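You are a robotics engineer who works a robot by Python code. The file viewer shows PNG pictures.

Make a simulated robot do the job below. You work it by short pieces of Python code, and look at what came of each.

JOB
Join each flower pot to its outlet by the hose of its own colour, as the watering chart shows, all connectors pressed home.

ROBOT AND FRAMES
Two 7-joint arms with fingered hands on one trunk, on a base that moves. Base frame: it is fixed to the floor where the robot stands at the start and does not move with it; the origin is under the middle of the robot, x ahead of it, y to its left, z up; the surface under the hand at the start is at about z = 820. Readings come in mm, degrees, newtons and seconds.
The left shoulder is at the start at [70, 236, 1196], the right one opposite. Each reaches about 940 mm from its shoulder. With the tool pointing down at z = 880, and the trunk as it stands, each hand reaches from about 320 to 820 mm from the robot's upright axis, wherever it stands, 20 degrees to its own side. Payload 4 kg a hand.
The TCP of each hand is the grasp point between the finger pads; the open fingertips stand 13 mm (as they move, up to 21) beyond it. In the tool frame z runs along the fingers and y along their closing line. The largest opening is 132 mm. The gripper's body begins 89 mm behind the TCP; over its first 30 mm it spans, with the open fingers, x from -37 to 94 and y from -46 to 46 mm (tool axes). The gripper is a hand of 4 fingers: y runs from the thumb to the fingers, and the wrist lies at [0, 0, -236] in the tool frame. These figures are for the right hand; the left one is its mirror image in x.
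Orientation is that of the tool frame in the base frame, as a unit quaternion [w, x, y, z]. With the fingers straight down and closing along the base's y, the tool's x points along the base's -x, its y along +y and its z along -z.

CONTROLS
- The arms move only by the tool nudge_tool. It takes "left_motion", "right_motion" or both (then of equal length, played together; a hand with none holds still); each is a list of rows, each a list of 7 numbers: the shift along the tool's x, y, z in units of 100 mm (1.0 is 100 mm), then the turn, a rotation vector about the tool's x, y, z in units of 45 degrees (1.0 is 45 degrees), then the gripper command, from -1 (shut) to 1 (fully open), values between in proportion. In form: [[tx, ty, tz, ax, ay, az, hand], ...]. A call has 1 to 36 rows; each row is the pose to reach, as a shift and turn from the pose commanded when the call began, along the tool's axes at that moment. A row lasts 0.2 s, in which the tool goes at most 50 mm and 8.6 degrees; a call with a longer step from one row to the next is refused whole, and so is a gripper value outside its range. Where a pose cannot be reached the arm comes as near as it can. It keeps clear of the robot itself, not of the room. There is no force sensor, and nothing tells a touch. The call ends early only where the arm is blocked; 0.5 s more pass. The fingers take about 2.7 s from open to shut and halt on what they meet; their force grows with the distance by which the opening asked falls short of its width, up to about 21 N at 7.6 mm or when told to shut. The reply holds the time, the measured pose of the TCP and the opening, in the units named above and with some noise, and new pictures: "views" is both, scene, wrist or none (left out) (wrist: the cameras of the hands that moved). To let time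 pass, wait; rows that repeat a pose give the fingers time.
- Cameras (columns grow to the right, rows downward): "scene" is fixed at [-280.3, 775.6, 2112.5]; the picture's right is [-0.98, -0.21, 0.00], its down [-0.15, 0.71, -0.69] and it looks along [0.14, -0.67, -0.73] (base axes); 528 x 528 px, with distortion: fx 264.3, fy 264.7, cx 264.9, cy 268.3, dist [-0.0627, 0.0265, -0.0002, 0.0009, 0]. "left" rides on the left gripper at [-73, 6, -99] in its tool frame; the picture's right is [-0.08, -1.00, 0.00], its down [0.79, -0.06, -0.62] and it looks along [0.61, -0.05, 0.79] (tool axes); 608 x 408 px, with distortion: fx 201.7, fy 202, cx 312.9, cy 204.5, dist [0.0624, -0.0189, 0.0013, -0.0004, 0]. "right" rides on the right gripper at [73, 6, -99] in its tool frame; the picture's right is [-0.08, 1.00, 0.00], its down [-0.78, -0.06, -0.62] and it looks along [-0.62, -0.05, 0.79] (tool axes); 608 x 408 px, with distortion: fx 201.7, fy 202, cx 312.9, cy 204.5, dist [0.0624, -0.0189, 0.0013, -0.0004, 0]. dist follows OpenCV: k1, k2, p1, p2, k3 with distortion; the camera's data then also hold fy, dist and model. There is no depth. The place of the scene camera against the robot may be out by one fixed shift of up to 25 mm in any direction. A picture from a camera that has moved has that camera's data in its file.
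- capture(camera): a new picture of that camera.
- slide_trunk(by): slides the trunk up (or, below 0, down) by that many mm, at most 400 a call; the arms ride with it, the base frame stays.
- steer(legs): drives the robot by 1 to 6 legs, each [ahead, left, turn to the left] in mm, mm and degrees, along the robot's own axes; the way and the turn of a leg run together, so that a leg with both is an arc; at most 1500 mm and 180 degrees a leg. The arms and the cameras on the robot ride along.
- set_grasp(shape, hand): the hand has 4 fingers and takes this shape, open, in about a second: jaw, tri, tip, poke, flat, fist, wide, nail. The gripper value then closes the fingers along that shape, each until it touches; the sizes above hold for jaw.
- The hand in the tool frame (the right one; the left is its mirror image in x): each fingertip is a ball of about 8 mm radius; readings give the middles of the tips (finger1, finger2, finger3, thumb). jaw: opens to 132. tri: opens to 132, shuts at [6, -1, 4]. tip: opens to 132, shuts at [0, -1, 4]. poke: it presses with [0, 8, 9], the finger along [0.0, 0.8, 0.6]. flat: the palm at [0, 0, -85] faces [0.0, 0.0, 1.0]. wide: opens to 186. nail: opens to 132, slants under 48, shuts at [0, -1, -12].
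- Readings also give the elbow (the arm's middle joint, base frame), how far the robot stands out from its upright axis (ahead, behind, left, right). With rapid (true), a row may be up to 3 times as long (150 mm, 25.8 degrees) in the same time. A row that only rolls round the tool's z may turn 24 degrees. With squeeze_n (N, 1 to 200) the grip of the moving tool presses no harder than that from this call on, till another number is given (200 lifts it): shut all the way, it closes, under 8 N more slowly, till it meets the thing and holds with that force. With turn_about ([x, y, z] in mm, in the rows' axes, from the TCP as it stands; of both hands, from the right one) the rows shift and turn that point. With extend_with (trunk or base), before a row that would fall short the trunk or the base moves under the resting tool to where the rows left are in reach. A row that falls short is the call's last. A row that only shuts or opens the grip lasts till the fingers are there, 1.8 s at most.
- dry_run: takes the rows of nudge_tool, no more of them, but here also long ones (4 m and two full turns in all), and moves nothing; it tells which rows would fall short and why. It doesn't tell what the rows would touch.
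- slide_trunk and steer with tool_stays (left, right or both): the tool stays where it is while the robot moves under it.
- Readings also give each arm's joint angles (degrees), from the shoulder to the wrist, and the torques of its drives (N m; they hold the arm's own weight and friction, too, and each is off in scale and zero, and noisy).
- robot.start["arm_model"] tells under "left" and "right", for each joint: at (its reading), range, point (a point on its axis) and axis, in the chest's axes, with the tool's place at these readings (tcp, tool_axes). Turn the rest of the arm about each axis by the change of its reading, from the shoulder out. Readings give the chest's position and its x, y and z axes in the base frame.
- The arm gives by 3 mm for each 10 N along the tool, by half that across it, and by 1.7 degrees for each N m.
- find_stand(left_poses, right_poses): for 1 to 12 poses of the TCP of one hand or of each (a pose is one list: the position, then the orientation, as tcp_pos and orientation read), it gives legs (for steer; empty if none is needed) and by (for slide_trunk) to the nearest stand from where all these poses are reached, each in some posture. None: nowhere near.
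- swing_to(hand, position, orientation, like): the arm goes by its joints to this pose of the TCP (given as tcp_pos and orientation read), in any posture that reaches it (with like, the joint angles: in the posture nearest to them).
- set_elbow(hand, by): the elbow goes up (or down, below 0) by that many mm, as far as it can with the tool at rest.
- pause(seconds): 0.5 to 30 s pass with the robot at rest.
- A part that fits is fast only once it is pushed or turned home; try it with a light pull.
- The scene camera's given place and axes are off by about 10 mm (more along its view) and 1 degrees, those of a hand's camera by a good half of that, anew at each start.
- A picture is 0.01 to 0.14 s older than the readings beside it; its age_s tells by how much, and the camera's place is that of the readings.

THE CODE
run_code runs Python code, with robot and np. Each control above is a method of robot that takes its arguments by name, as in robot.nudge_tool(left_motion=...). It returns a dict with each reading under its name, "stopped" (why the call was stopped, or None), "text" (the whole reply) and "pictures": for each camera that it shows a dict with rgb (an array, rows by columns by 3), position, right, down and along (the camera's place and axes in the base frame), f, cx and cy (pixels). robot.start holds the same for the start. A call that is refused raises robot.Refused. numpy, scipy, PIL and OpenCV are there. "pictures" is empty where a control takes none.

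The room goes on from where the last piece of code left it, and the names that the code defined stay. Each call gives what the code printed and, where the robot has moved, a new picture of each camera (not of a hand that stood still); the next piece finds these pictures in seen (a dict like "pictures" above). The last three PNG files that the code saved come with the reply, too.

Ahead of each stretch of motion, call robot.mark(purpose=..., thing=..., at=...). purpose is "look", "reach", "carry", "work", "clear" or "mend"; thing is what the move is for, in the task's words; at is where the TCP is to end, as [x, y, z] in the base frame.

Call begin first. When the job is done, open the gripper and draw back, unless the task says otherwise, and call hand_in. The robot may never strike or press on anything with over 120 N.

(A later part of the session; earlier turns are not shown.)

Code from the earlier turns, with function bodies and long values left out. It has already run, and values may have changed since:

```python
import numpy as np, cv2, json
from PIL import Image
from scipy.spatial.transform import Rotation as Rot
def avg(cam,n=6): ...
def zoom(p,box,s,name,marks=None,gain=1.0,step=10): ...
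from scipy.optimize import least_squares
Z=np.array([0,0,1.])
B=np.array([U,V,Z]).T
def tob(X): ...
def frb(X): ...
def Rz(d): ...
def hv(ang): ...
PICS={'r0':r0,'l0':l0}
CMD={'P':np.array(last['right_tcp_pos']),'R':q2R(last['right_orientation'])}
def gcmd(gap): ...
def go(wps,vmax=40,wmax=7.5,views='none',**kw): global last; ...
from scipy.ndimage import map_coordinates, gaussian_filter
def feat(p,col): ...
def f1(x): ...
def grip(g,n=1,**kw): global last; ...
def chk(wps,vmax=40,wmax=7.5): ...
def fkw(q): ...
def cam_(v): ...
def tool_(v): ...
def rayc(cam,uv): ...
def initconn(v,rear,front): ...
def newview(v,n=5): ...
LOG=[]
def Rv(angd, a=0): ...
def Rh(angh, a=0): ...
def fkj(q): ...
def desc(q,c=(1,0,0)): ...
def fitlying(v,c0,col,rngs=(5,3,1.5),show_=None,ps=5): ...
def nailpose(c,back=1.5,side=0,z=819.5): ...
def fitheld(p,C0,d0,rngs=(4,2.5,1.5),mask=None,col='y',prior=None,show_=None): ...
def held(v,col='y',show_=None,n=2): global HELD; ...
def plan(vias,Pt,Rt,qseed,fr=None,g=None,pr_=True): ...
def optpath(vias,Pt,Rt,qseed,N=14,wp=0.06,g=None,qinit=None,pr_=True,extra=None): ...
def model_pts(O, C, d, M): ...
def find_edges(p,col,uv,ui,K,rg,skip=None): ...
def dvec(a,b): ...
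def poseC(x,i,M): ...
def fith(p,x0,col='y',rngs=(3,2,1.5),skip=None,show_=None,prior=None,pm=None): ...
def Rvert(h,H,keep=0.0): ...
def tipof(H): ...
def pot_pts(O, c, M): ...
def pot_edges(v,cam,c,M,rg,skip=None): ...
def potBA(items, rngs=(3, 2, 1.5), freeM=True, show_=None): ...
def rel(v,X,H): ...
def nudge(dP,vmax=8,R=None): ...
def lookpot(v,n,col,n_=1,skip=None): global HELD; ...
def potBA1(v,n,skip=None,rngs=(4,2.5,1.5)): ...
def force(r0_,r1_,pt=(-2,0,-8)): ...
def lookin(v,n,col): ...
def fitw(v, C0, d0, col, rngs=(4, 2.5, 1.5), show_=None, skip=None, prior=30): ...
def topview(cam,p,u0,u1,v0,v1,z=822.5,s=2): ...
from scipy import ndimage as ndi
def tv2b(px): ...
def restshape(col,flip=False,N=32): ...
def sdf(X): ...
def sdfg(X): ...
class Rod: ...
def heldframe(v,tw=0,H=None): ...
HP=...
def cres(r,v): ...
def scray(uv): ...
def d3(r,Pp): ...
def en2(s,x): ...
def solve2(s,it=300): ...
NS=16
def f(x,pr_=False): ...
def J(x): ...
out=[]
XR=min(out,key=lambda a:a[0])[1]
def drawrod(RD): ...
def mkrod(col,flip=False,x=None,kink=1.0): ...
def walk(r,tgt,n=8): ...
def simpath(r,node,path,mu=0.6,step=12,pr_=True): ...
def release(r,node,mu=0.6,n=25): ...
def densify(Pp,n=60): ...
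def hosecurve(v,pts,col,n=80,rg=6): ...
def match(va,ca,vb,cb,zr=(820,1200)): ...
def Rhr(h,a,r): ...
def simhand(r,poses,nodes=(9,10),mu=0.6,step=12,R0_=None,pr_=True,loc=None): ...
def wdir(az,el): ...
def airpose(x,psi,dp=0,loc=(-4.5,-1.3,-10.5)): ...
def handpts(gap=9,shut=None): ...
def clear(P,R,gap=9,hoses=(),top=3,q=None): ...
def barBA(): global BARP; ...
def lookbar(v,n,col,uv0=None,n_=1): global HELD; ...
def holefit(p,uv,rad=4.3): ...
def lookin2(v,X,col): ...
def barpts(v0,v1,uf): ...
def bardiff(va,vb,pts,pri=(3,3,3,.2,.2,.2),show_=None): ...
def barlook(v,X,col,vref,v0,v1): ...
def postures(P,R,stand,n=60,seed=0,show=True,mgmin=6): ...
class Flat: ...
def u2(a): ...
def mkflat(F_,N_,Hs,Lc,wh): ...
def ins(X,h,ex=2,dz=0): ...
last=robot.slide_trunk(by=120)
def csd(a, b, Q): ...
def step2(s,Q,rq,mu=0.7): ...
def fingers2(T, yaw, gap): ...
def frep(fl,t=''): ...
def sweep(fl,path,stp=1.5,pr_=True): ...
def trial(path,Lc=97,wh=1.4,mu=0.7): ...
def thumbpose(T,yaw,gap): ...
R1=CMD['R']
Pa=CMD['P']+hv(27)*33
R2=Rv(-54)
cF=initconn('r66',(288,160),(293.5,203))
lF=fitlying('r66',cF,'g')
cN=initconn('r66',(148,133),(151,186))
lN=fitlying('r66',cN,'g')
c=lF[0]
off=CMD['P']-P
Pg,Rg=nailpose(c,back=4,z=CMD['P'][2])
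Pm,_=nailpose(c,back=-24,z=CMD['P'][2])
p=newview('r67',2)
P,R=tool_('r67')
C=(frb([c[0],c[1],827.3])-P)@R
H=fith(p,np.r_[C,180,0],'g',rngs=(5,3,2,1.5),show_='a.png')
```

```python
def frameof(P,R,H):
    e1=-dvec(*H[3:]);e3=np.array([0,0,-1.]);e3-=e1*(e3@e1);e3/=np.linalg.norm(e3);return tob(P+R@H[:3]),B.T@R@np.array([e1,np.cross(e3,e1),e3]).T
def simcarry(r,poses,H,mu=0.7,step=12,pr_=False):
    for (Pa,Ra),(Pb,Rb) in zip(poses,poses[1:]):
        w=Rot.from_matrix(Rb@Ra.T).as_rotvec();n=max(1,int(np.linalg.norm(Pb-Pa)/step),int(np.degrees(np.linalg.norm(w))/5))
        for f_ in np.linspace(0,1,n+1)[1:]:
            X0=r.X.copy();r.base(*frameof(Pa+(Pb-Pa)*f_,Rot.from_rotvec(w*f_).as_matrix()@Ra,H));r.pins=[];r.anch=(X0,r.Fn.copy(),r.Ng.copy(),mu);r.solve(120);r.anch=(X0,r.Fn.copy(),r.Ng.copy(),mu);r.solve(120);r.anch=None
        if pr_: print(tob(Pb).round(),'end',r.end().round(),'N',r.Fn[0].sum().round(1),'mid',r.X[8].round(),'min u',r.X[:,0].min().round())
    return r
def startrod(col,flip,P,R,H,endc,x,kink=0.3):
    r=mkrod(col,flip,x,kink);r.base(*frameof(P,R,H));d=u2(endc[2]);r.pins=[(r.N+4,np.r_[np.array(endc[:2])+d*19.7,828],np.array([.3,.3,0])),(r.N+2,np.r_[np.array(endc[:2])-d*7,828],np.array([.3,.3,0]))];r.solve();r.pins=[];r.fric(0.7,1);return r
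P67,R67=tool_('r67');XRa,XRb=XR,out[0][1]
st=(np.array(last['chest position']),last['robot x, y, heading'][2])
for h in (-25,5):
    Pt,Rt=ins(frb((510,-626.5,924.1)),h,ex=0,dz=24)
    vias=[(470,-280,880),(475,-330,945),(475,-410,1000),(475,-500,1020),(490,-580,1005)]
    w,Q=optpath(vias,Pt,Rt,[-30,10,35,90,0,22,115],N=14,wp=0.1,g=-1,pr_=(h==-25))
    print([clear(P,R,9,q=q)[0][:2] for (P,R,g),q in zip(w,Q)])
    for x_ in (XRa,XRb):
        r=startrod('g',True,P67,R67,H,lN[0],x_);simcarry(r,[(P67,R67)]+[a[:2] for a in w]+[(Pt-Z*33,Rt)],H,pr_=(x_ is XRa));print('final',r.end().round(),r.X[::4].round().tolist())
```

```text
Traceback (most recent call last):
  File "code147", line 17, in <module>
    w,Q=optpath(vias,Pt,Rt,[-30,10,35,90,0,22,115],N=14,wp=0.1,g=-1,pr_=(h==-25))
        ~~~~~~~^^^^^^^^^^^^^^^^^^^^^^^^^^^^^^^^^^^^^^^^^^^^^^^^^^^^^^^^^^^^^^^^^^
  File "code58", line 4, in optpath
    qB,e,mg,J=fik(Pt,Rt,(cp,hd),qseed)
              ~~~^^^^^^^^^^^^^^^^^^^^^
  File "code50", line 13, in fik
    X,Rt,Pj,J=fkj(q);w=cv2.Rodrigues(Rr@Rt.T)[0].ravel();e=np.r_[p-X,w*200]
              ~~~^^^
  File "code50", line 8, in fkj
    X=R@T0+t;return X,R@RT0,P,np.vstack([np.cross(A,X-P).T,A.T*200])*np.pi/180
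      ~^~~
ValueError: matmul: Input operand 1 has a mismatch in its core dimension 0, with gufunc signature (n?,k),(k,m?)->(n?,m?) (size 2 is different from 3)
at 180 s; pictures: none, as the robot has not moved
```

```python
T0=np.array(robot.start['arm_model']['right']['tcp'],float);print(T0,tob(fkw(np.array(last['right_joint angles']))[0]),tob(fkj(np.array(last['right_joint angles']))[0]@Rz(st[1]).T+st[0]))
for h in (-25,5):
    Pt,Rt=ins(frb((510,-626.5,924.1)),h,ex=0,dz=24)
    vias=[(470,-280,880),(475,-330,945),(475,-410,1000),(475,-500,1020),(490,-580,1005)]
    w,Q=optpath(vias,Pt,Rt,[-30,10,35,90,0,22,115],N=14,wp=0.1,g=-1,pr_=(h==-25))
    print([clear(P,R,9,q=q)[0][:2] for (P,R,g),q in zip(w,Q)])
    for x_ in (XRa,XRb):
        r=startrod('g',True,P67,R67,H,lN[0],x_);simcarry(r,[(P67,R67)]+[a[:2] for a in w]+[(Pt-Z*33,Rt)],H,pr_=(x_ is XRa));print('final',r.end().round(),r.X[::4].round().tolist())
```

```text
[ 387.5 -117.9   33.7] [ 468.25 -264.49  818.6 ] [ 469.4  -263.8   819.35]
[-16.   2.   3. 114.  -2. -86. -16.] tcp [ 469. -271.  842.] z az -3 el -77 pin az -65 el 6 elbow [  59. -321. 1050.] j5 [ 338. -282. 1061.] j6 [ 414. -269. 1072.] y [0.9 0.4 0.2]
[-24.   3.   4. 122.  -4. -73.  -5.] tcp [ 469. -279.  870.] z az 1 el -65 pin az -73 el 7 elbow [  13. -337. 1063.] j5 [ 293. -298. 1073.] j6 [ 368. -281. 1084.] y [0.9 0.3 0.4]
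[-31.   4.   7. 127.  -7. -60.   6.] tcp [ 471. -295.  898.] z az 3 el -54 pin az -81 el 4 elbow [ -25. -352. 1081.] j5 [ 255. -320. 1081.] j6 [ 331. -301. 1089.] y [0.8 0.2 0.6]
[-37.   5.  10. 130.  -8. -47.  16.] tcp [ 473. -316.  926.] z az 3 el -44 pin az -88 el -1 elbow [ -55. -363. 1099.] j5 [ 226. -343. 1086.] j6 [ 303. -324. 1089.] y [0.7 0.  0.7]
[-42.   5.  15. 131.  -9. -34.  26.] tcp [ 476. -343.  951.] z az 2 el -35 pin az -93 el -8 elbow [ -76. -370. 1114.] j5 [ 205. -366. 1087.] j6 [ 282. -351. 1085.] y [ 0.6 -0.1  0.8]
[-45.   5.  20. 131. -10. -23.  36.] tcp [ 476. -376.  975.] z az 1 el -27 pin az -98 el -16 elbow [ -92. -373. 1127.] j5 [ 187. -390. 1088.] j6 [ 265. -379. 1082.] y [ 0.4 -0.3  0.8]
[-47.   4.  24. 130. -10. -14.  46.] tcp [ 475. -411.  999.] z az -1 el -20 pin az -101 el -24 elbow [-100. -372. 1134.] j5 [ 175. -411. 1088.] j6 [ 253. -406. 1080.] y [ 0.3 -0.4  0.8]
[-47.   3.  28. 127.  -9.  -7.  56.] tcp [ 474. -449. 1008.] z az -4 el -15 pin az -104 el -33 elbow [-102. -370. 1134.] j5 [ 168. -431. 1081.] j6 [ 246. -433. 1069.] y [ 0.2 -0.6  0.8]
[-45.   2.  32. 123.  -9.  -1.  65.] tcp [ 475. -487. 1016.] z az -7 el -10 pin az -107 el -42 elbow [ -96. -367. 1129.] j5 [ 167. -449. 1071.] j6 [ 244. -458. 1059.] y [ 0.  -0.7  0.7]
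[-42.   2.  35. 118.  -8.   4.  74.] tcp [ 479. -524. 1015.] z az -10 el -7 pin az -109 el -51 elbow [ -83. -363. 1118.] j5 [ 172. -465. 1056.] j6 [ 248. -481. 1042.] y [-0.1 -0.8  0.6]
[-38.   2.  37. 113.  -7.   8.  82.] tcp [ 485. -558. 1009.] z az -14 el -3 pin az -110 el -61 elbow [ -65. -359. 1104.] j5 [ 182. -478. 1037.] j6 [ 256. -500. 1023.] y [-0.2 -0.9  0.5]
[-33.   1.  39. 107.  -6.  11.  90.] tcp [ 493. -587. 1000.] z az -18 el -1 pin az -110 el -70 elbow [ -42. -354. 1090.] j5 [ 196. -488. 1018.] j6 [ 268. -516. 1003.] y [-0.3 -0.9  0.3]
[-28.   1.  40. 101.  -5.  13.  98.] tcp [ 504. -610.  988.] z az -21 el 1 pin az -104 el -80 elbow [ -16. -348. 1076.] j5 [ 214. -492.  998.] j6 [ 284. -524.  982.] y [-0.4 -0.9  0.2]
[-23.   1.  42.  95.  -3.  16. 105.] tcp [ 515. -631.  975.] z az -25 el 3 pin az -17 el -87 elbow [  13. -342. 1064.] j5 [ 235. -494.  979.] j6 [ 302. -531.  963.] err 0.0
[('bench', 21), ('bench', 41), ('bench', 61), ('bench', 82), ('bench', 100), ('ppot', 112), ('ppot', 113), ('ppot', 111), ('ppot', 112), ('gplant', 111), ('gpot', 93), ('gplant', 77), ('gplant', 53)]
[ 466. -270.  840.] end [ 407. -290.  827.  -65.    4.] N 1.9 mid [ 335. -108.  823.] min u 313.0
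[ 467. -278.  868.] end [ 407. -292.  827.  -65.    3.] N 1.7 mid [ 350. -107.  827.] min u 324.0
[ 469. -293.  896.] end [ 406. -299.  827.  -79.   -1.] N 1.7 mid [ 391. -105.  844.] min u 360.0
[ 472. -315.  924.] end [ 406. -303.  827. -104.   -4.] N 1.6 mid [ 457. -115.  865.] min u 402.0
[ 475. -342.  950.] end [ 408. -306.  827. -135.   -6.] N 1.5 mid [ 511. -148.  891.] min u 394.0
[ 475. -375.  974.] end [ 409. -308.  829. -147.  -19.] N 1.5 mid [ 530. -182.  933.] min u 393.0
[ 474. -410.  998.] end [ 410. -314.  831. -167.  -27.] N 1.4 mid [ 545. -225.  959.] min u 393.0
[ 473. -448. 1007.] end [ 409. -320.  833.  175.  -34.] N 1.3 mid [ 554. -270.  975.] min u 393.0
[ 474. -487. 1015.] end [ 407. -324.  834.  158.  -39.] N 1.2 mid [ 552. -309.  986.] min u 393.0
[ 478. -523. 1015.] end [ 405. -327.  835.  144.  -40.] N 1.0 mid [ 546. -343.  991.] min u 393.0
[ 484. -557. 1008.] end [ 403. -330.  834.  131.  -38.] N 0.9 mid [ 535. -372.  995.] min u 393.0
[ 493. -587. 1000.] end [ 405. -340.  834.  123.  -37.] N 0.7 mid [ 522. -397. 1001.] min u 397.0
[ 504. -610.  987.] end [ 414. -361.  834.  119.  -38.] N 0.7 mid [ 512. -420. 1013.] min u 407.0
[ 516. -631.  975.] end [ 421. -382.  835.  112.  -38.] N 0.7 mid [ 475. -448. 1028.] min u 415.0
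[ 516. -631.  942.] end [ 423. -382.  833.  118.  -34.] N 0.9 mid [ 504. -451. 1014.] min u 415.0
final [ 423. -382.  833.  118.  -34.] [[506.0, -623.0, 962.0], [501.0, -546.0, 1019.0], [504.0, -451.0, 1014.0], [476.0, -432.0, 924.0], [431.0, -398.0, 845.0], [415.0, -367.0, 822.0]]
final [ 431. -420.  833.  134.  -33.] [[506.0, -623.0, 962.0], [534.0, -544.0, 1005.0], [577.0, -465.0, 975.0], [518.0, -461.0, 900.0], [444.0, -434.0, 844.0], [419.0, -409.0, 822.0]]
[('bench', 20), ('bench', 43), ('bench', 63), ('bench', 84), ('ppot', 100), ('psock', 111), ('ppot', 115), ('ppot', 117), ('gplant', 115), ('gplant', 93), ('gplant', 74), ('gplant', 62), ('gplant', 50)]
[ 467. -270.  840.] end [ 407. -289.  827.  -65.    4.] N 1.9 mid [ 335. -108.  823.] min u 313.0
[ 467. -278.  868.] end [ 407. -291.  827.  -63.    3.] N 1.7 mid [ 347. -109.  827.] min u 320.0
[ 469. -293.  896.] end [ 407. -300.  827.  -75.   -1.] N 1.7 mid [ 380. -109.  844.] min u 351.0
[ 472. -315.  924.] end [ 406. -306.  827.  -99.   -4.] N 1.7 mid [ 439. -116.  868.] min u 403.0
[ 474. -342.  950.] end [ 408. -310.  827. -128.   -6.] N 1.5 mid [ 484. -142.  898.] min u 396.0
[ 474. -375.  974.] end [ 408. -311.  829. -137.  -20.] N 1.6 mid [ 496. -172.  944.] min u 395.0
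[ 474. -410.  997.] end [ 410. -317.  831. -157.  -29.] N 1.5 mid [ 514. -212.  973.] min u 395.0
[ 473. -448. 1007.] end [ 409. -323.  834. -176.  -41.] N 1.5 mid [ 522. -254.  996.] min u 395.0
[ 474. -487. 1015.] end [ 407. -328.  836.  163.  -47.] N 1.3 mid [ 522. -295. 1009.] min u 394.0
[ 478. -523. 1015.] end [ 405. -332.  836.  144.  -47.] N 1.2 mid [ 518. -332. 1015.] min u 394.0
[ 484. -557. 1008.] end [ 403. -336.  835.  128.  -43.] N 1.0 mid [ 508. -365. 1017.] min u 394.0
[ 493. -586. 1000.] end [ 401. -338.  834.  117.  -38.] N 0.8 mid [ 490. -394. 1018.] min u 394.0
[ 505. -608.  987.] end [ 407. -358.  834.  113.  -38.] N 0.7 mid [ 468. -422. 1026.] min u 401.0
[ 518. -627.  975.] end [ 416. -387.  834.  105.  -38.] N 0.7 mid [ 416. -471. 1029.] min u 412.0
[ 518. -627.  942.] end [ 415. -389.  833.  100.  -34.] N 0.9 mid [ 394. -493. 1016.] min u 390.0
final [ 415. -389.  833.  100.  -34.] [[505.0, -626.0, 962.0], [456.0, -566.0, 1019.0], [394.0, -493.0, 1016.0], [407.0, -458.0, 926.0], [418.0, -407.0, 845.0], [412.0, -373.0, 822.0]]
final [ 409. -421.  832.   92.  -30.] [[505.0, -626.0, 962.0], [423.0, -596.0, 996.0], [338.0, -575.0, 958.0], [377.0, -514.0, 894.0], [410.0, -440.0, 843.0], [409.0, -404.0, 822.0]]
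at 180 s; pictures: none, as the robot has not moved
```

```python
R1=CMD['R'];go([(CMD['P']+R1[:,0]*1.8-R1[:,1]*1.2+Z*1.3,R1,gcmd(19))],vmax=4)
grip(-1)
p=newview('r68',1);H=fith(p,[-2.8,-1.2,-10,181,0],'g',rngs=(3,2,1.5),show_='a.png')
if 8<last['right_finger_gap']<10.5 and -12<H[2]<-7:
    Pt,Rt=ins(frb((510,-626.5,924.1)),-25,ex=0,dz=26)
    robot.mark(purpose='carry',thing='green connector to the green pot',at=Pt.round().tolist())
    vias=[(470,-278,880),(475,-330,945),(475,-410,1000),(475,-500,1020),(490,-580,1007)]
    w,Q=optpath(vias,Pt,Rt,[-30,10,35,90,0,22,115],N=14,wp=0.1,g=-1,pr_=False)
    w=[(CMD['P']+Z*8,R1,-1)]+w;r=chk(w,26,5)
```

```text
stop None t 180.6 tcp [ 466.3 -259.8  817.7] gap 17.3 q [-7.6, -0.3, 3.8, 104.3, 0.8, -96.5, -27.6] tau [6.81, 1.33, 0.49, 7.64, -0.38, 0.03, -0.12] elb [ 106. -301. 1045.] chest z 1392.1
  err [2.21 2.44 0.17] [-0.16 -0.01 -0.38]
stop None t 181.3 tcp [ 466.1 -259.9  817.8] gap 11.3 q [-7.5, -0.2, 3.7, 104.3, 0.8, -96.7, -27.5] tau [6.66, 2.22, 0.91, 7.62, -0.25, 0.03, -0.07] elb [ 106. -299. 1044.] chest z 1392.2
[[23.2, 101.9, -11.4], [0.6, 12.4, -10.8], [-22.4, 103.6, -13.0], [-0.3, -14.9, -11.8]]
held [ -3.86  -0.39 -11.43 178.98  -1.45] sd [0.41 0.07 0.4  0.43 0.2 ] tip [-26.06  -0.95 -11.04] n [14 13  8  2  6  9] rms 0.60
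at 181 s; pictures: scene, right, a.png
```

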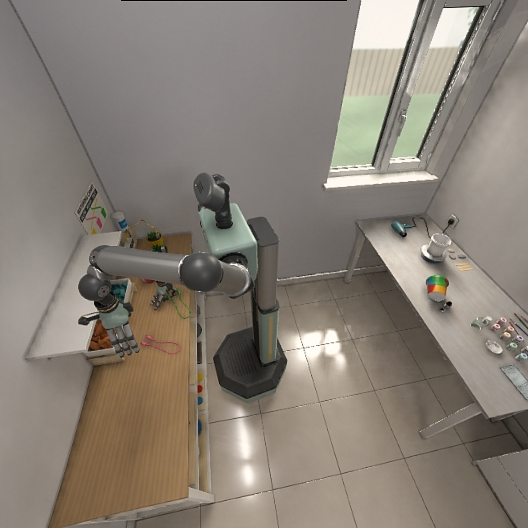

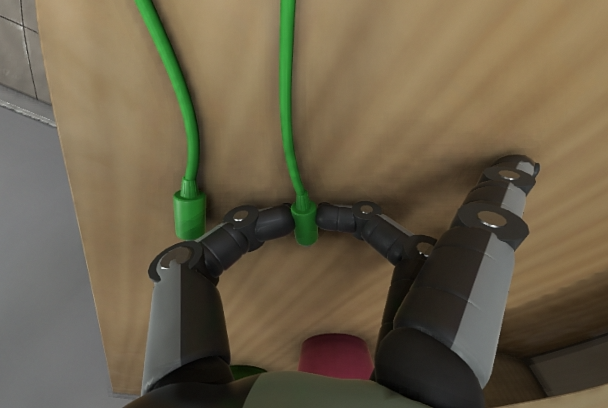

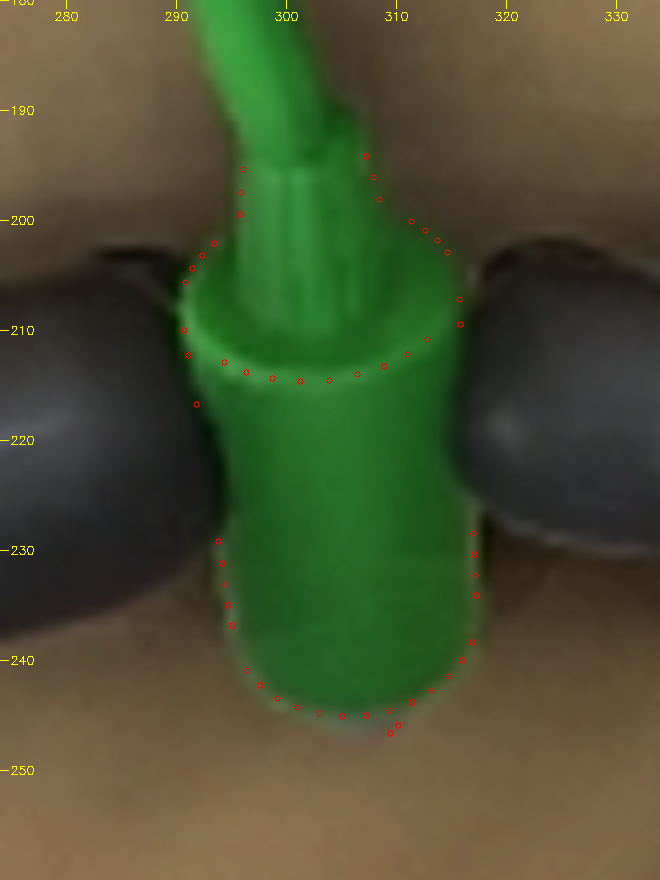

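```python
r=robot.capture(camera='right');print({k:r[k] for k in r if k in('t','right_finger_gap','right_fingertips')},list(r.keys())[:8])
p=newview('r68',1);H=fith(p,H,'g',rngs=(2,1.5),show_='a.png')
```

```text
{} ['stopped', 'text', 'taken', 'pictures']
held [ -3.97  -0.46 -11.35 179.06  -1.54] sd [0.4  0.07 0.39 0.44 0.21] tip [-26.17  -1.06 -10.99] n [15 13  8  2  6  9] rms 0.48
at 181 s; pictures: a.png
```

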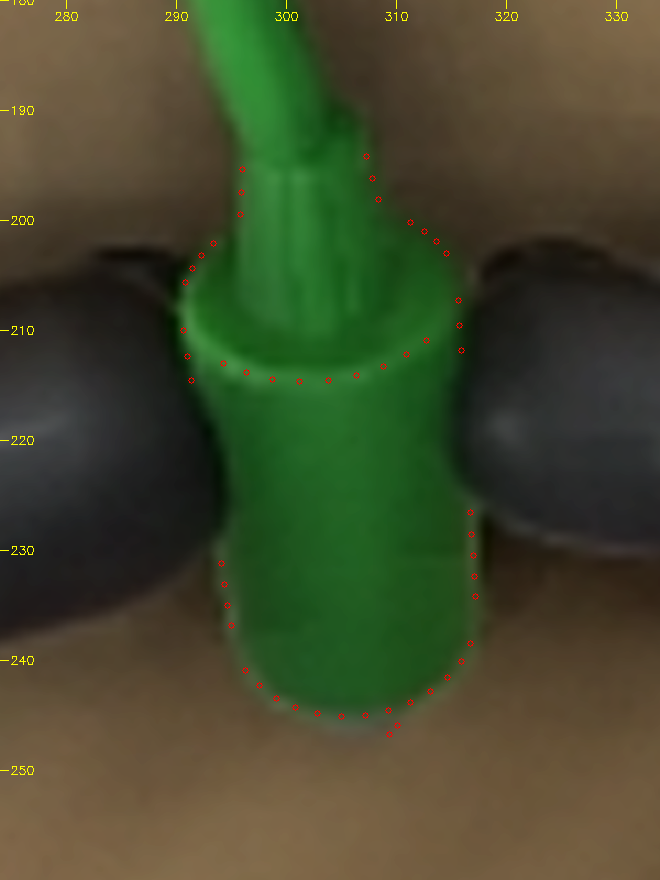

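```python
go([(CMD['P']+Z*8,R1,-1)],vmax=3,squeeze_n=200);print(last['right_fingertips'])
p=newview('r69',1);H=fith(p,H,'g',rngs=(3,2,1.5),show_='a.png')
```

```text
stop None t 182.5 tcp [ 465.2 -261.1  826.5] gap 10.0 q [-7.7, -0.3, 3.7, 105.9, 0.8, -97.8, -27.5] tau [6.49, 2.25, 0.81, 6.7, -0.26, -0.32, -0.08] elb [ 108. -299. 1046.] chest z 1392.2
  err [1.11 1.17 0.97] [ 0.01 -0.16 -0.38]
[[23.0, 89.0, -1.6], [0.6, 11.6, -11.7], [-23.0, 86.1, 0.1], [-0.1, -13.6, -14.0]]
held [ -3.9   -0.19 -12.38 179.23  -1.27] sd [0.41 0.08 0.41 0.43 0.23] tip [-26.11  -0.68 -12.09] n [12 13  8  3  6  9] rms 0.74
at 183 s; pictures: scene, right, a.png
```

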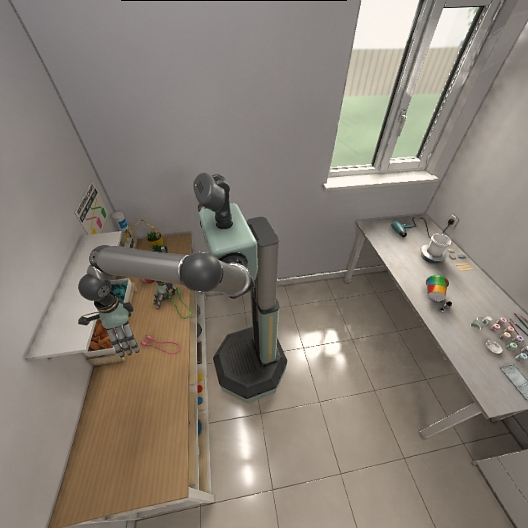

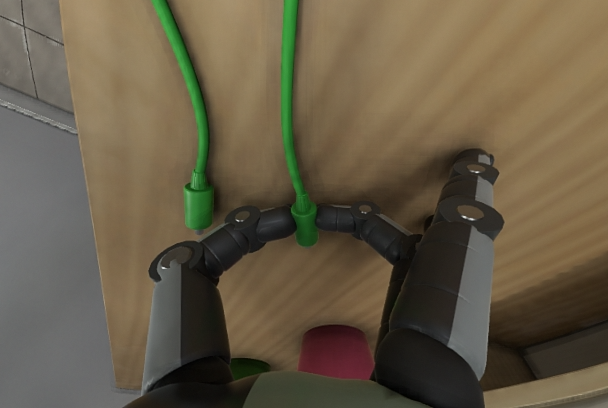

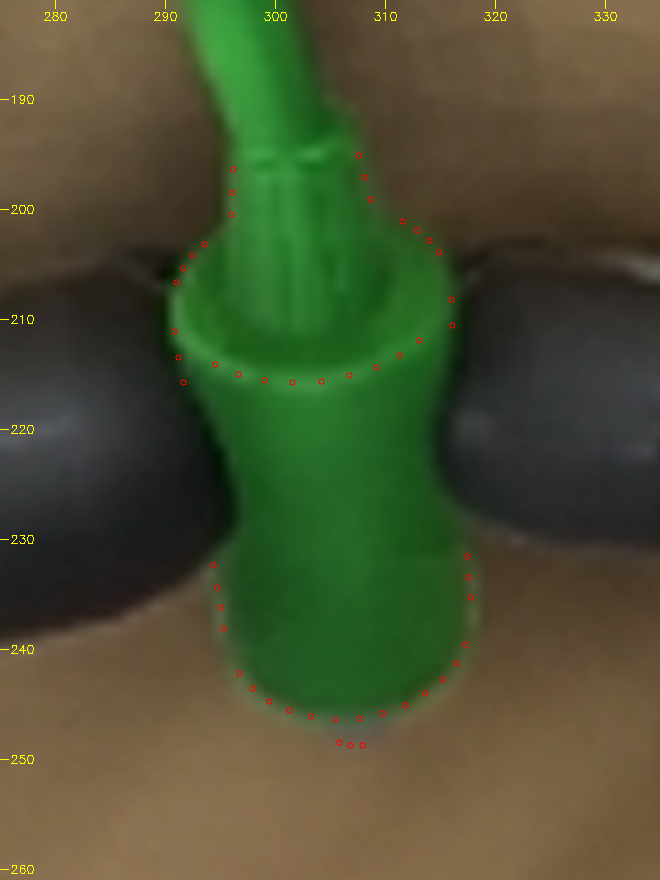

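```python
for v in ('r27','r28','r29','r30'):
    try: fith(PICS[v],[-2,-1,-10,182,1],'y',rngs=(4,3,2,1.5))
    except Exception as e: print(v,e)
print([(l['t'],l['right_finger_gap'],l['right_fingertips'][1],l['right_fingertips'][3]) for l in LOG if 81<l['t']<100])
p=newview('r69',3);H=fith(p,H,'g',rngs=(2,1.5))
ims=[]
for v in ('r28','r29','r52','r69'): zoom(PICS[v],(275,180,335,260),5,'_t.png',gain=1.6);ims.append(np.array(Image.open('_t.png')))
Image.fromarray(np.hstack(ims)).save('a.png')
```

```text
held [ -1.92   1.63 -11.29 178.46  -0.61] sd [0.4  0.07 0.41 0.36 0.2 ] tip [-24.13   1.39 -10.69] n [22 11  8  9  6  9] rms 0.99
held [ -1.31   0.11 -11.12 179.15  -1.45] sd [0.39 0.08 0.4  0.35 0.19] tip [-23.51  -0.46 -10.79] n [21 13  8  9  6  9] rms 0.98
held [ -2.09  -0.5  -11.   179.45  -0.86] sd [0.45 0.08 0.46 0.38 0.21] tip [-24.29  -0.83 -10.79] n [12 12  8  8  6  9] rms 0.95
held [ -2.28  -0.52 -10.31 181.16   0.15] sd [0.39 0.08 0.41 0.38 0.21] tip [-24.49  -0.46 -10.76] n [13 12  8  9  6  9] rms 0.91
[(81.5, 22.6, [-0.4, 17.9, -10.8], [-0.1, -19.5, -13.7]), (82.2, 13.8, [0.1, 13.2, -11.0], [-0.4, -15.5, -14.2]), (84.3, 9.5, [0.9, 12.5, -12.3], [0.4, -14.5, -14.2]), (88.5, 9.6, [0.2, 11.2, -11.8], [0.4, -14.5, -14.2]), (91.2, 9.6, [0.2, 11.2, -11.8], [0.4, -14.5, -14.2]), (99.2, 9.3, [0.2, 11.2, -11.8], [-0.7, -13.9, -13.5])]
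held [ -3.58  -0.17 -12.69 178.99  -1.24] sd [0.4  0.07 0.39 0.4  0.21] tip [-25.79  -0.65 -12.29] n [10 13  8  4  6  9] rms 0.53
at 183 s; pictures: _t.png, a.png
```

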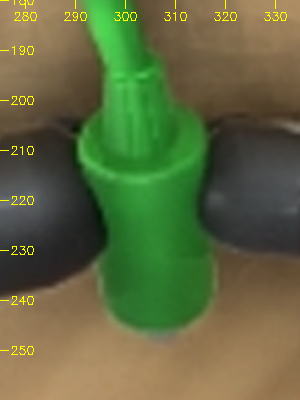

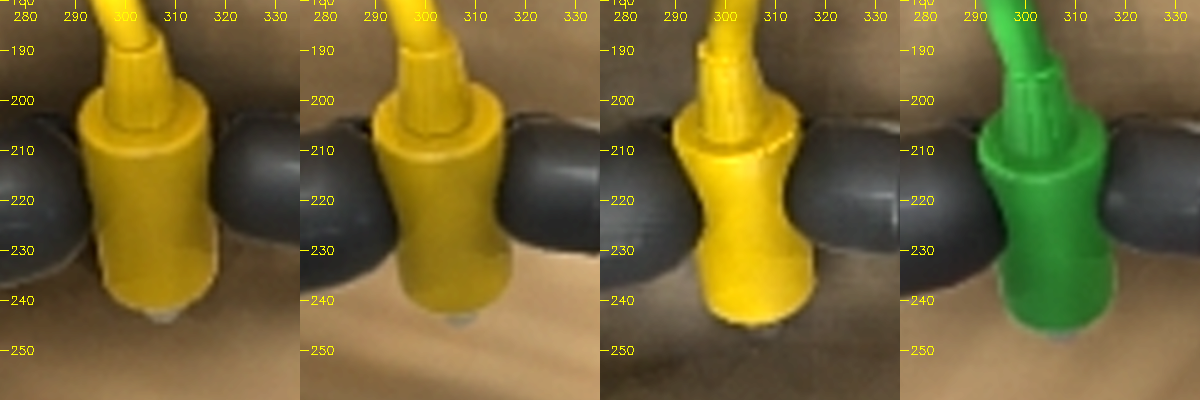

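```python
Pt,Rt=ins(frb((510,-626.5,924.1)),-25,ex=0,dz=26)
robot.mark(purpose='carry',thing='green connector to the green pot',at=Pt.round().tolist())
vias=[(470,-278,885),(475,-330,948),(475,-410,1000),(475,-500,1020),(490,-580,1007)]
w,Q=optpath(vias,Pt,Rt,[-30,10,35,90,0,22,115],N=14,wp=0.1,g=-1,pr_=False);r=chk(w,26,5)
if 'every row is in reach' in r['text']:
    go(w[:4],vmax=22,wmax=5);p=newview('r70',1);H=fith(p,H,'g',rngs=(3,2,1.5),show_='a.png');print(last['right_fingertips'])
```

```text
34 rows: every row is in reach
stop None t 185.8 tcp [ 472.5 -316.   926.2] gap 10.0 q [-36.9, -0.2, 13.2, 129.8, -11.1, -45.1, 12.9] tau [-0.26, 2.33, 0.92, 8.15, -0.01, 0.79, -0.11] elb [ -60. -333. 1097.] chest z 1391.6
  err [-0.72  0.09 -0.77] [ 0.04 -0.19 -0.28]
held [ -4.3   -0.12 -11.95 180.94  -0.62] sd [0.41 0.07 0.41 0.44 0.21] tip [-26.51  -0.36 -12.31] n [11 13  7  4  6  9] rms 0.59
[[22.9, 88.1, -1.3], [0.6, 11.6, -11.7], [-23.4, 78.0, 3.6], [-0.1, -13.6, -14.0]]
at 186 s; pictures: scene, right, a.png
```

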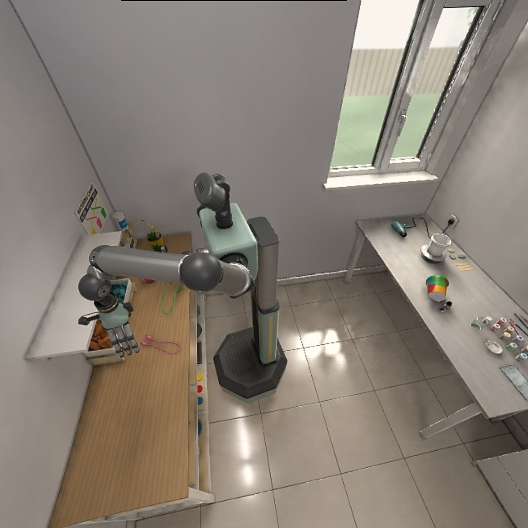

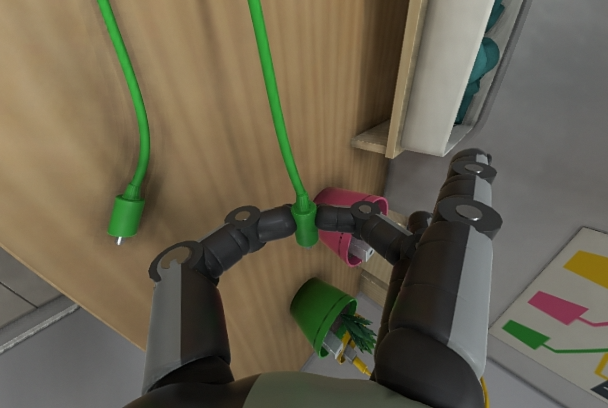

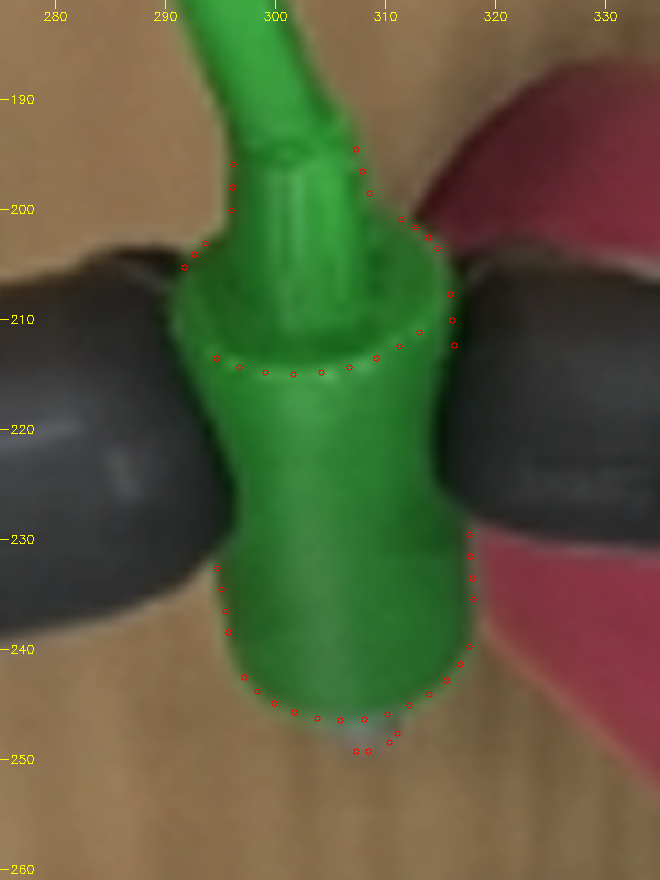

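```python
go(w[4:],vmax=26,wmax=5)
p=newview('r71',2);H=fith(p,H,'g',rngs=(4,3,2,1.5),show_='a.png');print(last['right_fingertips'])
s71=avg('scene',2);zoom(s71,(120,215,210,305),10,'c.png',gain=1.4)
```

```text
stop None t 191.3 tcp [ 516.5 -631.2  976.2] gap 9.7 q [-18.7, -3.5, 49.1, 95.4, -12.2, 15.3, 100.0] tau [0.76, 7.35, 2.39, 8.81, 0.05, 0.89, -0.16] elb [  29. -313. 1059.] chest z 1392.4
  err [ 0.11 -0.57 -1.  ] [-0.18 -0.09 -0.35]
held [ -4.4   -0.13 -11.14 182.13   0.88] sd [0.46 0.09 0.47 0.45 0.23] tip [-26.6    0.21 -11.97] n [ 5 10  7  8  6  9] rms 0.69
[[22.9, 88.1, -1.3], [0.6, 11.6, -11.7], [-23.4, 78.0, 3.6], [-0.1, -13.6, -14.0]]
at 192 s; pictures: scene, right, a.png, c.png
```

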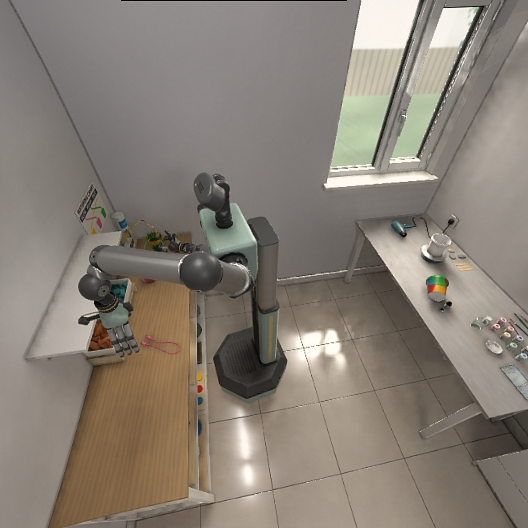

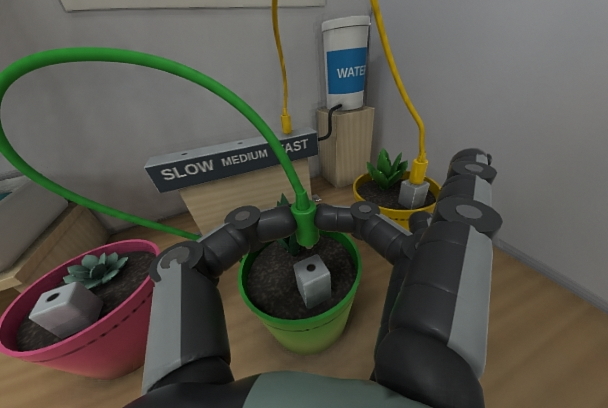

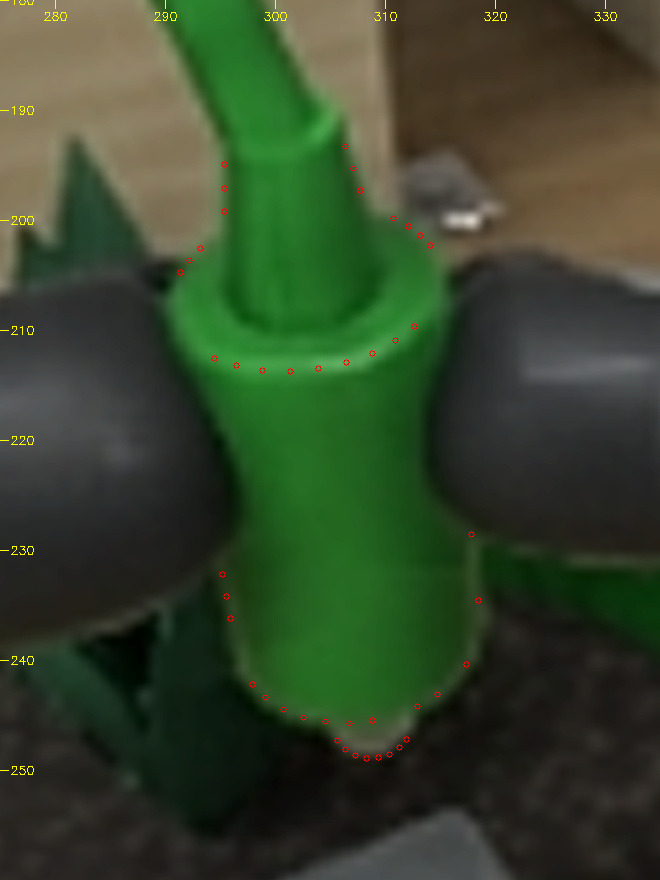

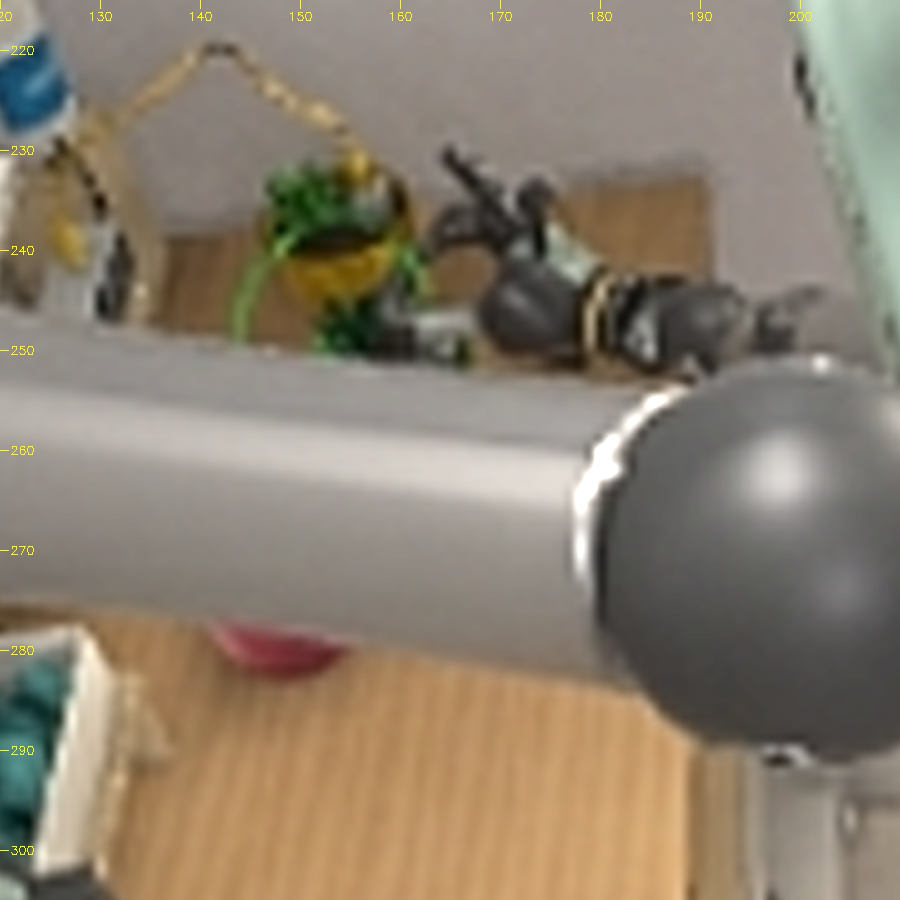

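```python
l71=avg('left',3);zoom(l71,(0,0,608,408),2,'a.png',gain=1.3,step=20)
p=newview('r71',3);zoom(p,(0,30,380,380),3,'b.png',gain=1.6,step=20)
```

```text
at 192 s; pictures: a.png, b.png
```

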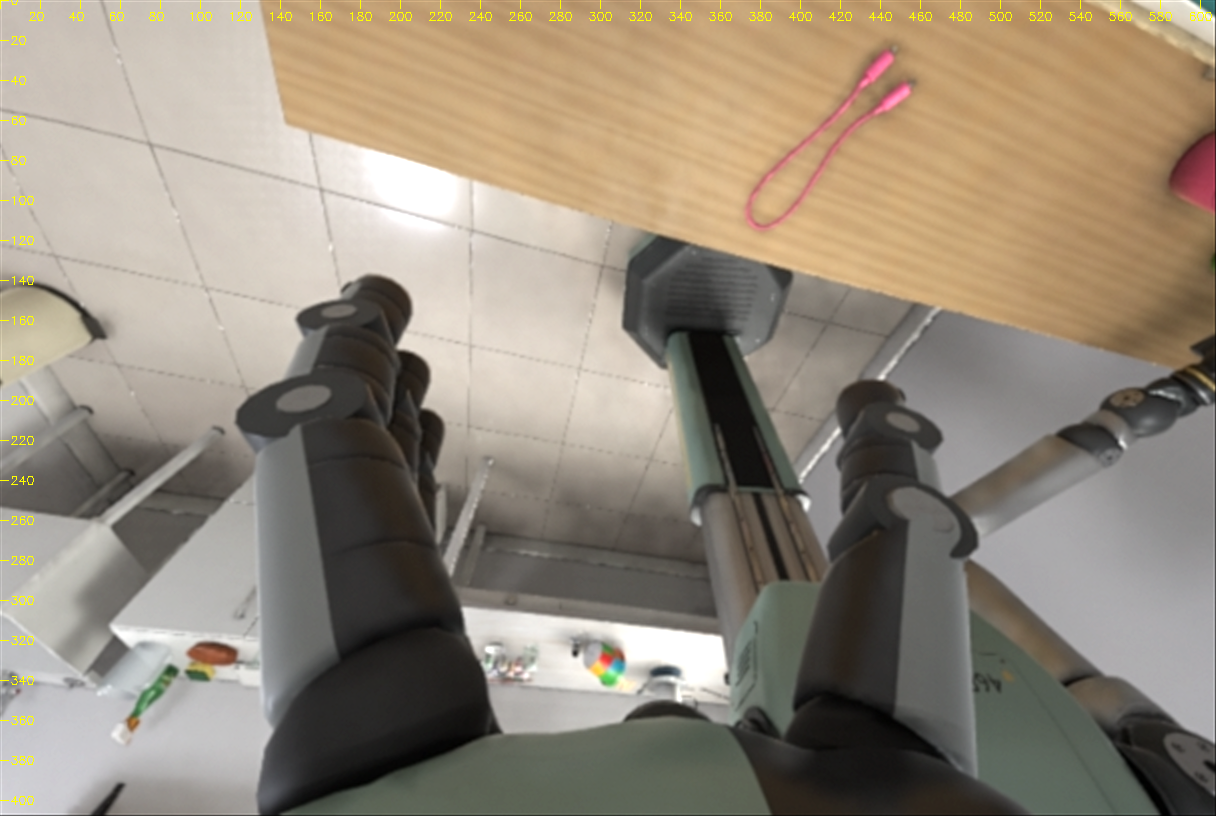

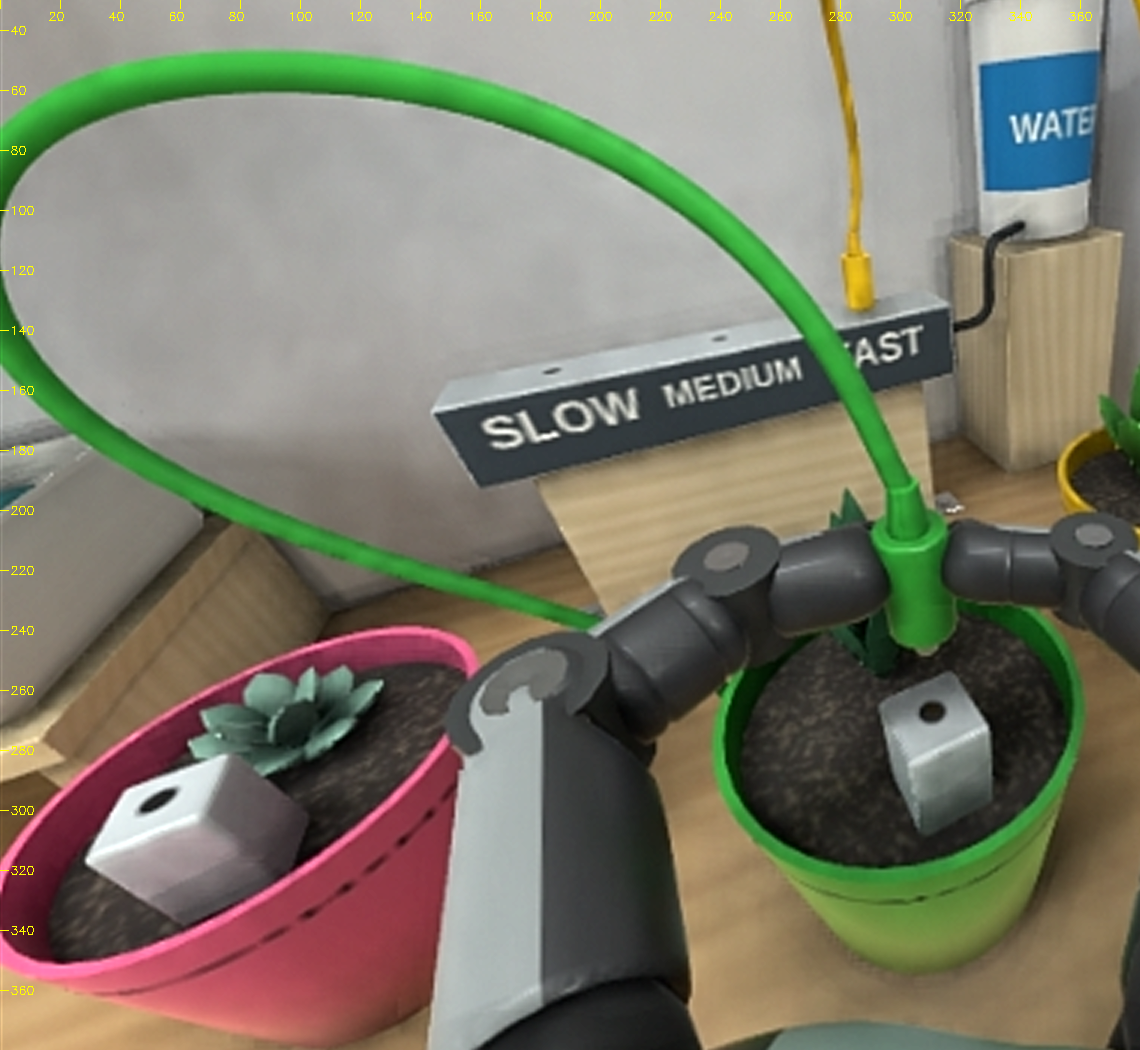

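```python
HP['r71']=[(297,184),(283,155),(262,124),(225,90),(180,66),(130,55),(80,54),(35,63),(5,84),(3,148),(25,173),(60,195),(100,210),(150,224),(195,236),(240,258)]
c71=hosecurve('r71',[(283,155),(262,124),(225,90),(180,66),(130,55),(80,54),(35,63)],'g',n=14,rg=11);c71b=hosecurve('r71',[(12,162),(25,173),(60,195),(100,210),(150,224),(192,235)],'g',n=12,rg=9)
def depthbywidth(v,c,col,rg=12,dia=5.0):
    p=PICS[v];F=feat(p,col);t=np.gradient(c,axis=0);t/=np.linalg.norm(t,axis=1,keepdims=True);nn=np.c_[-t[:,1],t[:,0]];o=[];cam=cam_(v)
    for q,n,tt in zip(c,nn,t):
        ts=np.arange(-rg,rg+.01,.1);Q=q+n*ts[:,None];g=map_coordinates(F,Q.T[::-1],order=1);m=len(ts)//2;e=[]
        for s_ in (g[m:],g[m::-1]):
            dg=ndi.gaussian_filter1d(s_,5,order=1);e.append(np.argmin(dg)*.1)
        a,b=rayc(cam,q+n*e[0])[1],rayc(cam,q-n*e[1])[1];d0=rayc(cam,q)[1];d1=rayc(cam,q+tt)[1];N_=np.cross(d0,d1);N_/=np.linalg.norm(N_)
        w=abs((a-b)@N_);o.append(tob(cam[0]+d0*dia/w))
    return np.array(o)
A1=depthbywidth('r71',c71,'g');A2=depthbywidth('r71',c71b,'g');print(A1.round(),A2.round())
```

```text
[[ 520. -620. 1017.]
 [ 525. -618. 1021.]
 [ 528. -615. 1028.]
 [ 532. -610. 1035.]
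 [ 536. -604. 1041.]
 [ 541. -598. 1045.]
 [ 546. -591. 1049.]
 [ 548. -584. 1053.]
 [ 556. -576. 1055.]
 [ 558. -568. 1057.]
 [ 562. -560. 1059.]
 [ 566. -551. 1059.]
 [ 565. -545. 1060.]
 [ 562. -542. 1059.]] [[ 588. -490. 1012.]
 [ 593. -488. 1007.]
 [ 592. -491. 1001.]
 [ 597. -490.  993.]
 [ 593. -497.  987.]
 [ 594. -500.  979.]
 [ 591. -507.  973.]
 [ 592. -512.  965.]
 [ 591. -520.  957.]
 [ 588. -528.  951.]
 [ 591. -533.  941.]
 [ 598. -536.  931.]]
at 192 s; pictures: none, as the robot has not moved
```

```python
HELD=H.copy();HP['r71']=np.vstack([c71[::2],c71b[::2],[(240,258)]]);P71=np.vstack([A1[[3,7,11]],A2[[1,4,8]]])
rg_=mkrod('g',True,XRa,0);KG=restshape('g',True,NS)['k'];print(np.degrees(KG).round())
def setp(r,x,K): r.Lc,r.wh,r.tw=x[0],np.exp(x[1]),np.exp(x[2]);r.K0=Rot.from_rotvec(np.outer(K*x[4],[0,0,1])).as_matrix()
def fg(x,pr_=False):
    r=rg_;setp(r,x,KG);r.base(*heldframe('r71',x[3],HELD));r.pins=[(r.N+4,np.r_[x[5:7],0],np.array([.3,.3,0]))];r.solve();F=.3*(r.X[-1,:2]-x[5:7])
    if pr_: print('end',r.end().round(),'N',r.Fn.sum(1)[[0,3,5]].round(2),'F',F.round(2),cres(r,'r71').round(),d3(r,P71).round().tolist())
    return np.r_[cres(r,'r71')/4,d3(r,P71).ravel()/8,(x[0]-110)/30,(x[1]-0.5)/0.6,(x[2]+.3)/.7,x[3]/20,(x[4]-1)/0.15,F/0.3]
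scg=np.array([2,.1,.1,2,.02,2,2])
def Jg(x): f0=fg(x);return np.array([(fg(x+np.eye(7)[i]*scg[i])-f0)/scg[i] for i in range(7)]).T
for x0 in ([110,.5,0,-10,1,600,-610],[130,1,-.5,10,1,590,-590]):
    rg_.th[:]=0;s=least_squares(fg,np.array(x0,float),jac=Jg,x_scale=scg,max_nfev=15);XG=s.x;print(XG[0],np.exp(XG[1:3]),XG[3:],s.cost);fg(XG,True)
drawrod({'r71':rg_})
```

```text
[ 10.  -8.  -5.  -2.   1.   6.  21.  41.  56.  42.  22.  12.   5.  -3.
 -11. -19.   7.]
213.2373989214965 [5.85 0.86] [  -5.31    0.46  606.78 -587.88] 61.53367875350868
end [ 606. -576.  838.  -83.  -58.] N [1.94 0.   0.  ] F [0.06 0.46] [  8.  13.  15.  14.  10.   1.  -2.   7.   6.   2.  -3.  -7. -11. -10.] [[12.0, -7.0, 0.0], [13.0, -8.0, 0.0], [12.0, -7.0, -1.0], [-8.0, -1.0, -1.0], [-11.0, -6.0, -0.0], [-13.0, -13.0, 8.0]]
136.6677671544119 [1.6  1.28] [  10.34    0.47  608.15 -591.43] 49.34498338603029
end [ 606. -580.  839.  -78.  -57.] N [0.79 0.   0.  ] F [-0.08  0.43] [  8.  13.  14.  12.   7.  -2.  -7.  10.   8.   3.  -1.  -6. -10.  -8.] [[14.0, -7.0, -0.0], [15.0, -8.0, -1.0], [12.0, -8.0, -3.0], [-6.0, 1.0, -1.0], [-9.0, -4.0, -0.0], [-10.0, -10.0, 6.0]]
at 192 s; pictures: a.png
```

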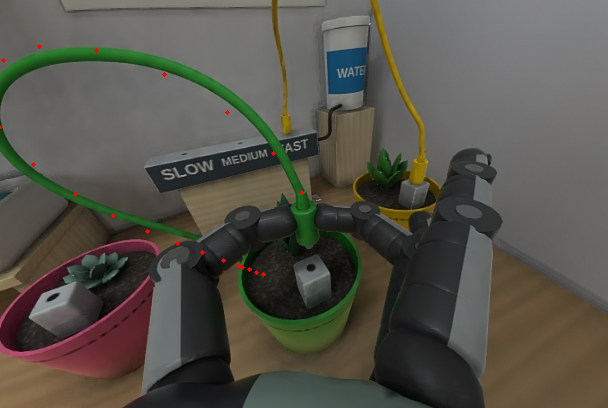

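```python
ss=np.linspace(-1,1,NS+1)
def setp(r,x,K=None):
    K=KG if K is None else K
    r.Lc,r.wh,r.tw=x[0],np.exp(x[1]),np.exp(x[2]);r.K0=Rot.from_rotvec(np.outer(K*x[4]+np.radians(x[7]+x[8]*ss+x[9]*(ss**2-1/3)),[0,0,1])).as_matrix()
def fg(x,pr_=False):
    r=rg_;setp(r,x);r.base(*heldframe('r71',x[3],HELD));r.pins=[(r.N+4,np.r_[x[5:7],0],np.array([.3,.3,0]))];r.solve();F=.3*(r.X[-1,:2]-x[5:7])
    if pr_: print('end',r.end().round(),'N',r.Fn.sum(1)[[0,3,5]].round(2),'F',F.round(2),cres(r,'r71').round(),d3(r,P71).round().tolist())
    return np.r_[cres(r,'r71')/3,d3(r,P71).ravel()/8,(x[0]-110)/30,(x[1]-0.5)/0.6,(x[2]+.3)/.7,x[3]/20,(x[4]-1)/0.3,F/0.1,x[7:]/[4,4,6]]
scg=np.array([2,.1,.1,2,.02,2,2,.3,.3,.3])
def Jg(x): f0=fg(x);return np.array([(fg(x+np.eye(10)[i]*scg[i])-f0)/scg[i] for i in range(10)]).T
GS=[]
for x0 in ([110,.5,0,0,.8,600,-600,2,0,0],[170,.5,-.5,10,.7,595,-590,3,0,0]):
    rg_.th[:]=0;s=least_squares(fg,np.array(x0,float),jac=Jg,x_scale=scg,max_nfev=20);XG=s.x;GS.append(XG);print(XG[0],np.exp(XG[1:3]),XG[3:],s.cost);fg(XG,True)
drawrod({'r71':rg_})
```

```text
131.60659778203043 [2.56 0.31] [ -15.46    0.37  621.28 -601.68    5.16   -2.72  -15.07] 38.10683104687365
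end [ 615. -594.  839.  -56.  -60.] N [1.11 0.   0.  ] F [-0.16 -0.04] [ 5.  8.  8.  6.  2. -6. -5.  6.  2.  0. -3. -5. -5.  5.] [[13.0, -6.0, -2.0], [14.0, -7.0, -2.0], [13.0, -8.0, -1.0], [2.0, 4.0, 1.0], [-2.0, -2.0, 0.0], [-7.0, -8.0, 6.0]]
149.8931868984862 [1.73 0.34] [ -15.08    0.69  589.   -616.49    8.18   -1.48   -4.64] 33.185438869365825
end [ 587. -605.  858.  -82.  -53.] N [0.   0.   0.23] F [0.01 0.02] [ 7.  9.  9.  4. -1. -6. -4.  7.  4. -2. -5. -6. -5.  7.] [[5.0, -5.0, 0.0], [2.0, -1.0, 0.0], [-4.0, 3.0, -3.0], [2.0, 4.0, -2.0], [6.0, 2.0, -2.0], [9.0, 1.0, -1.0]]
at 192 s; pictures: a.png
```

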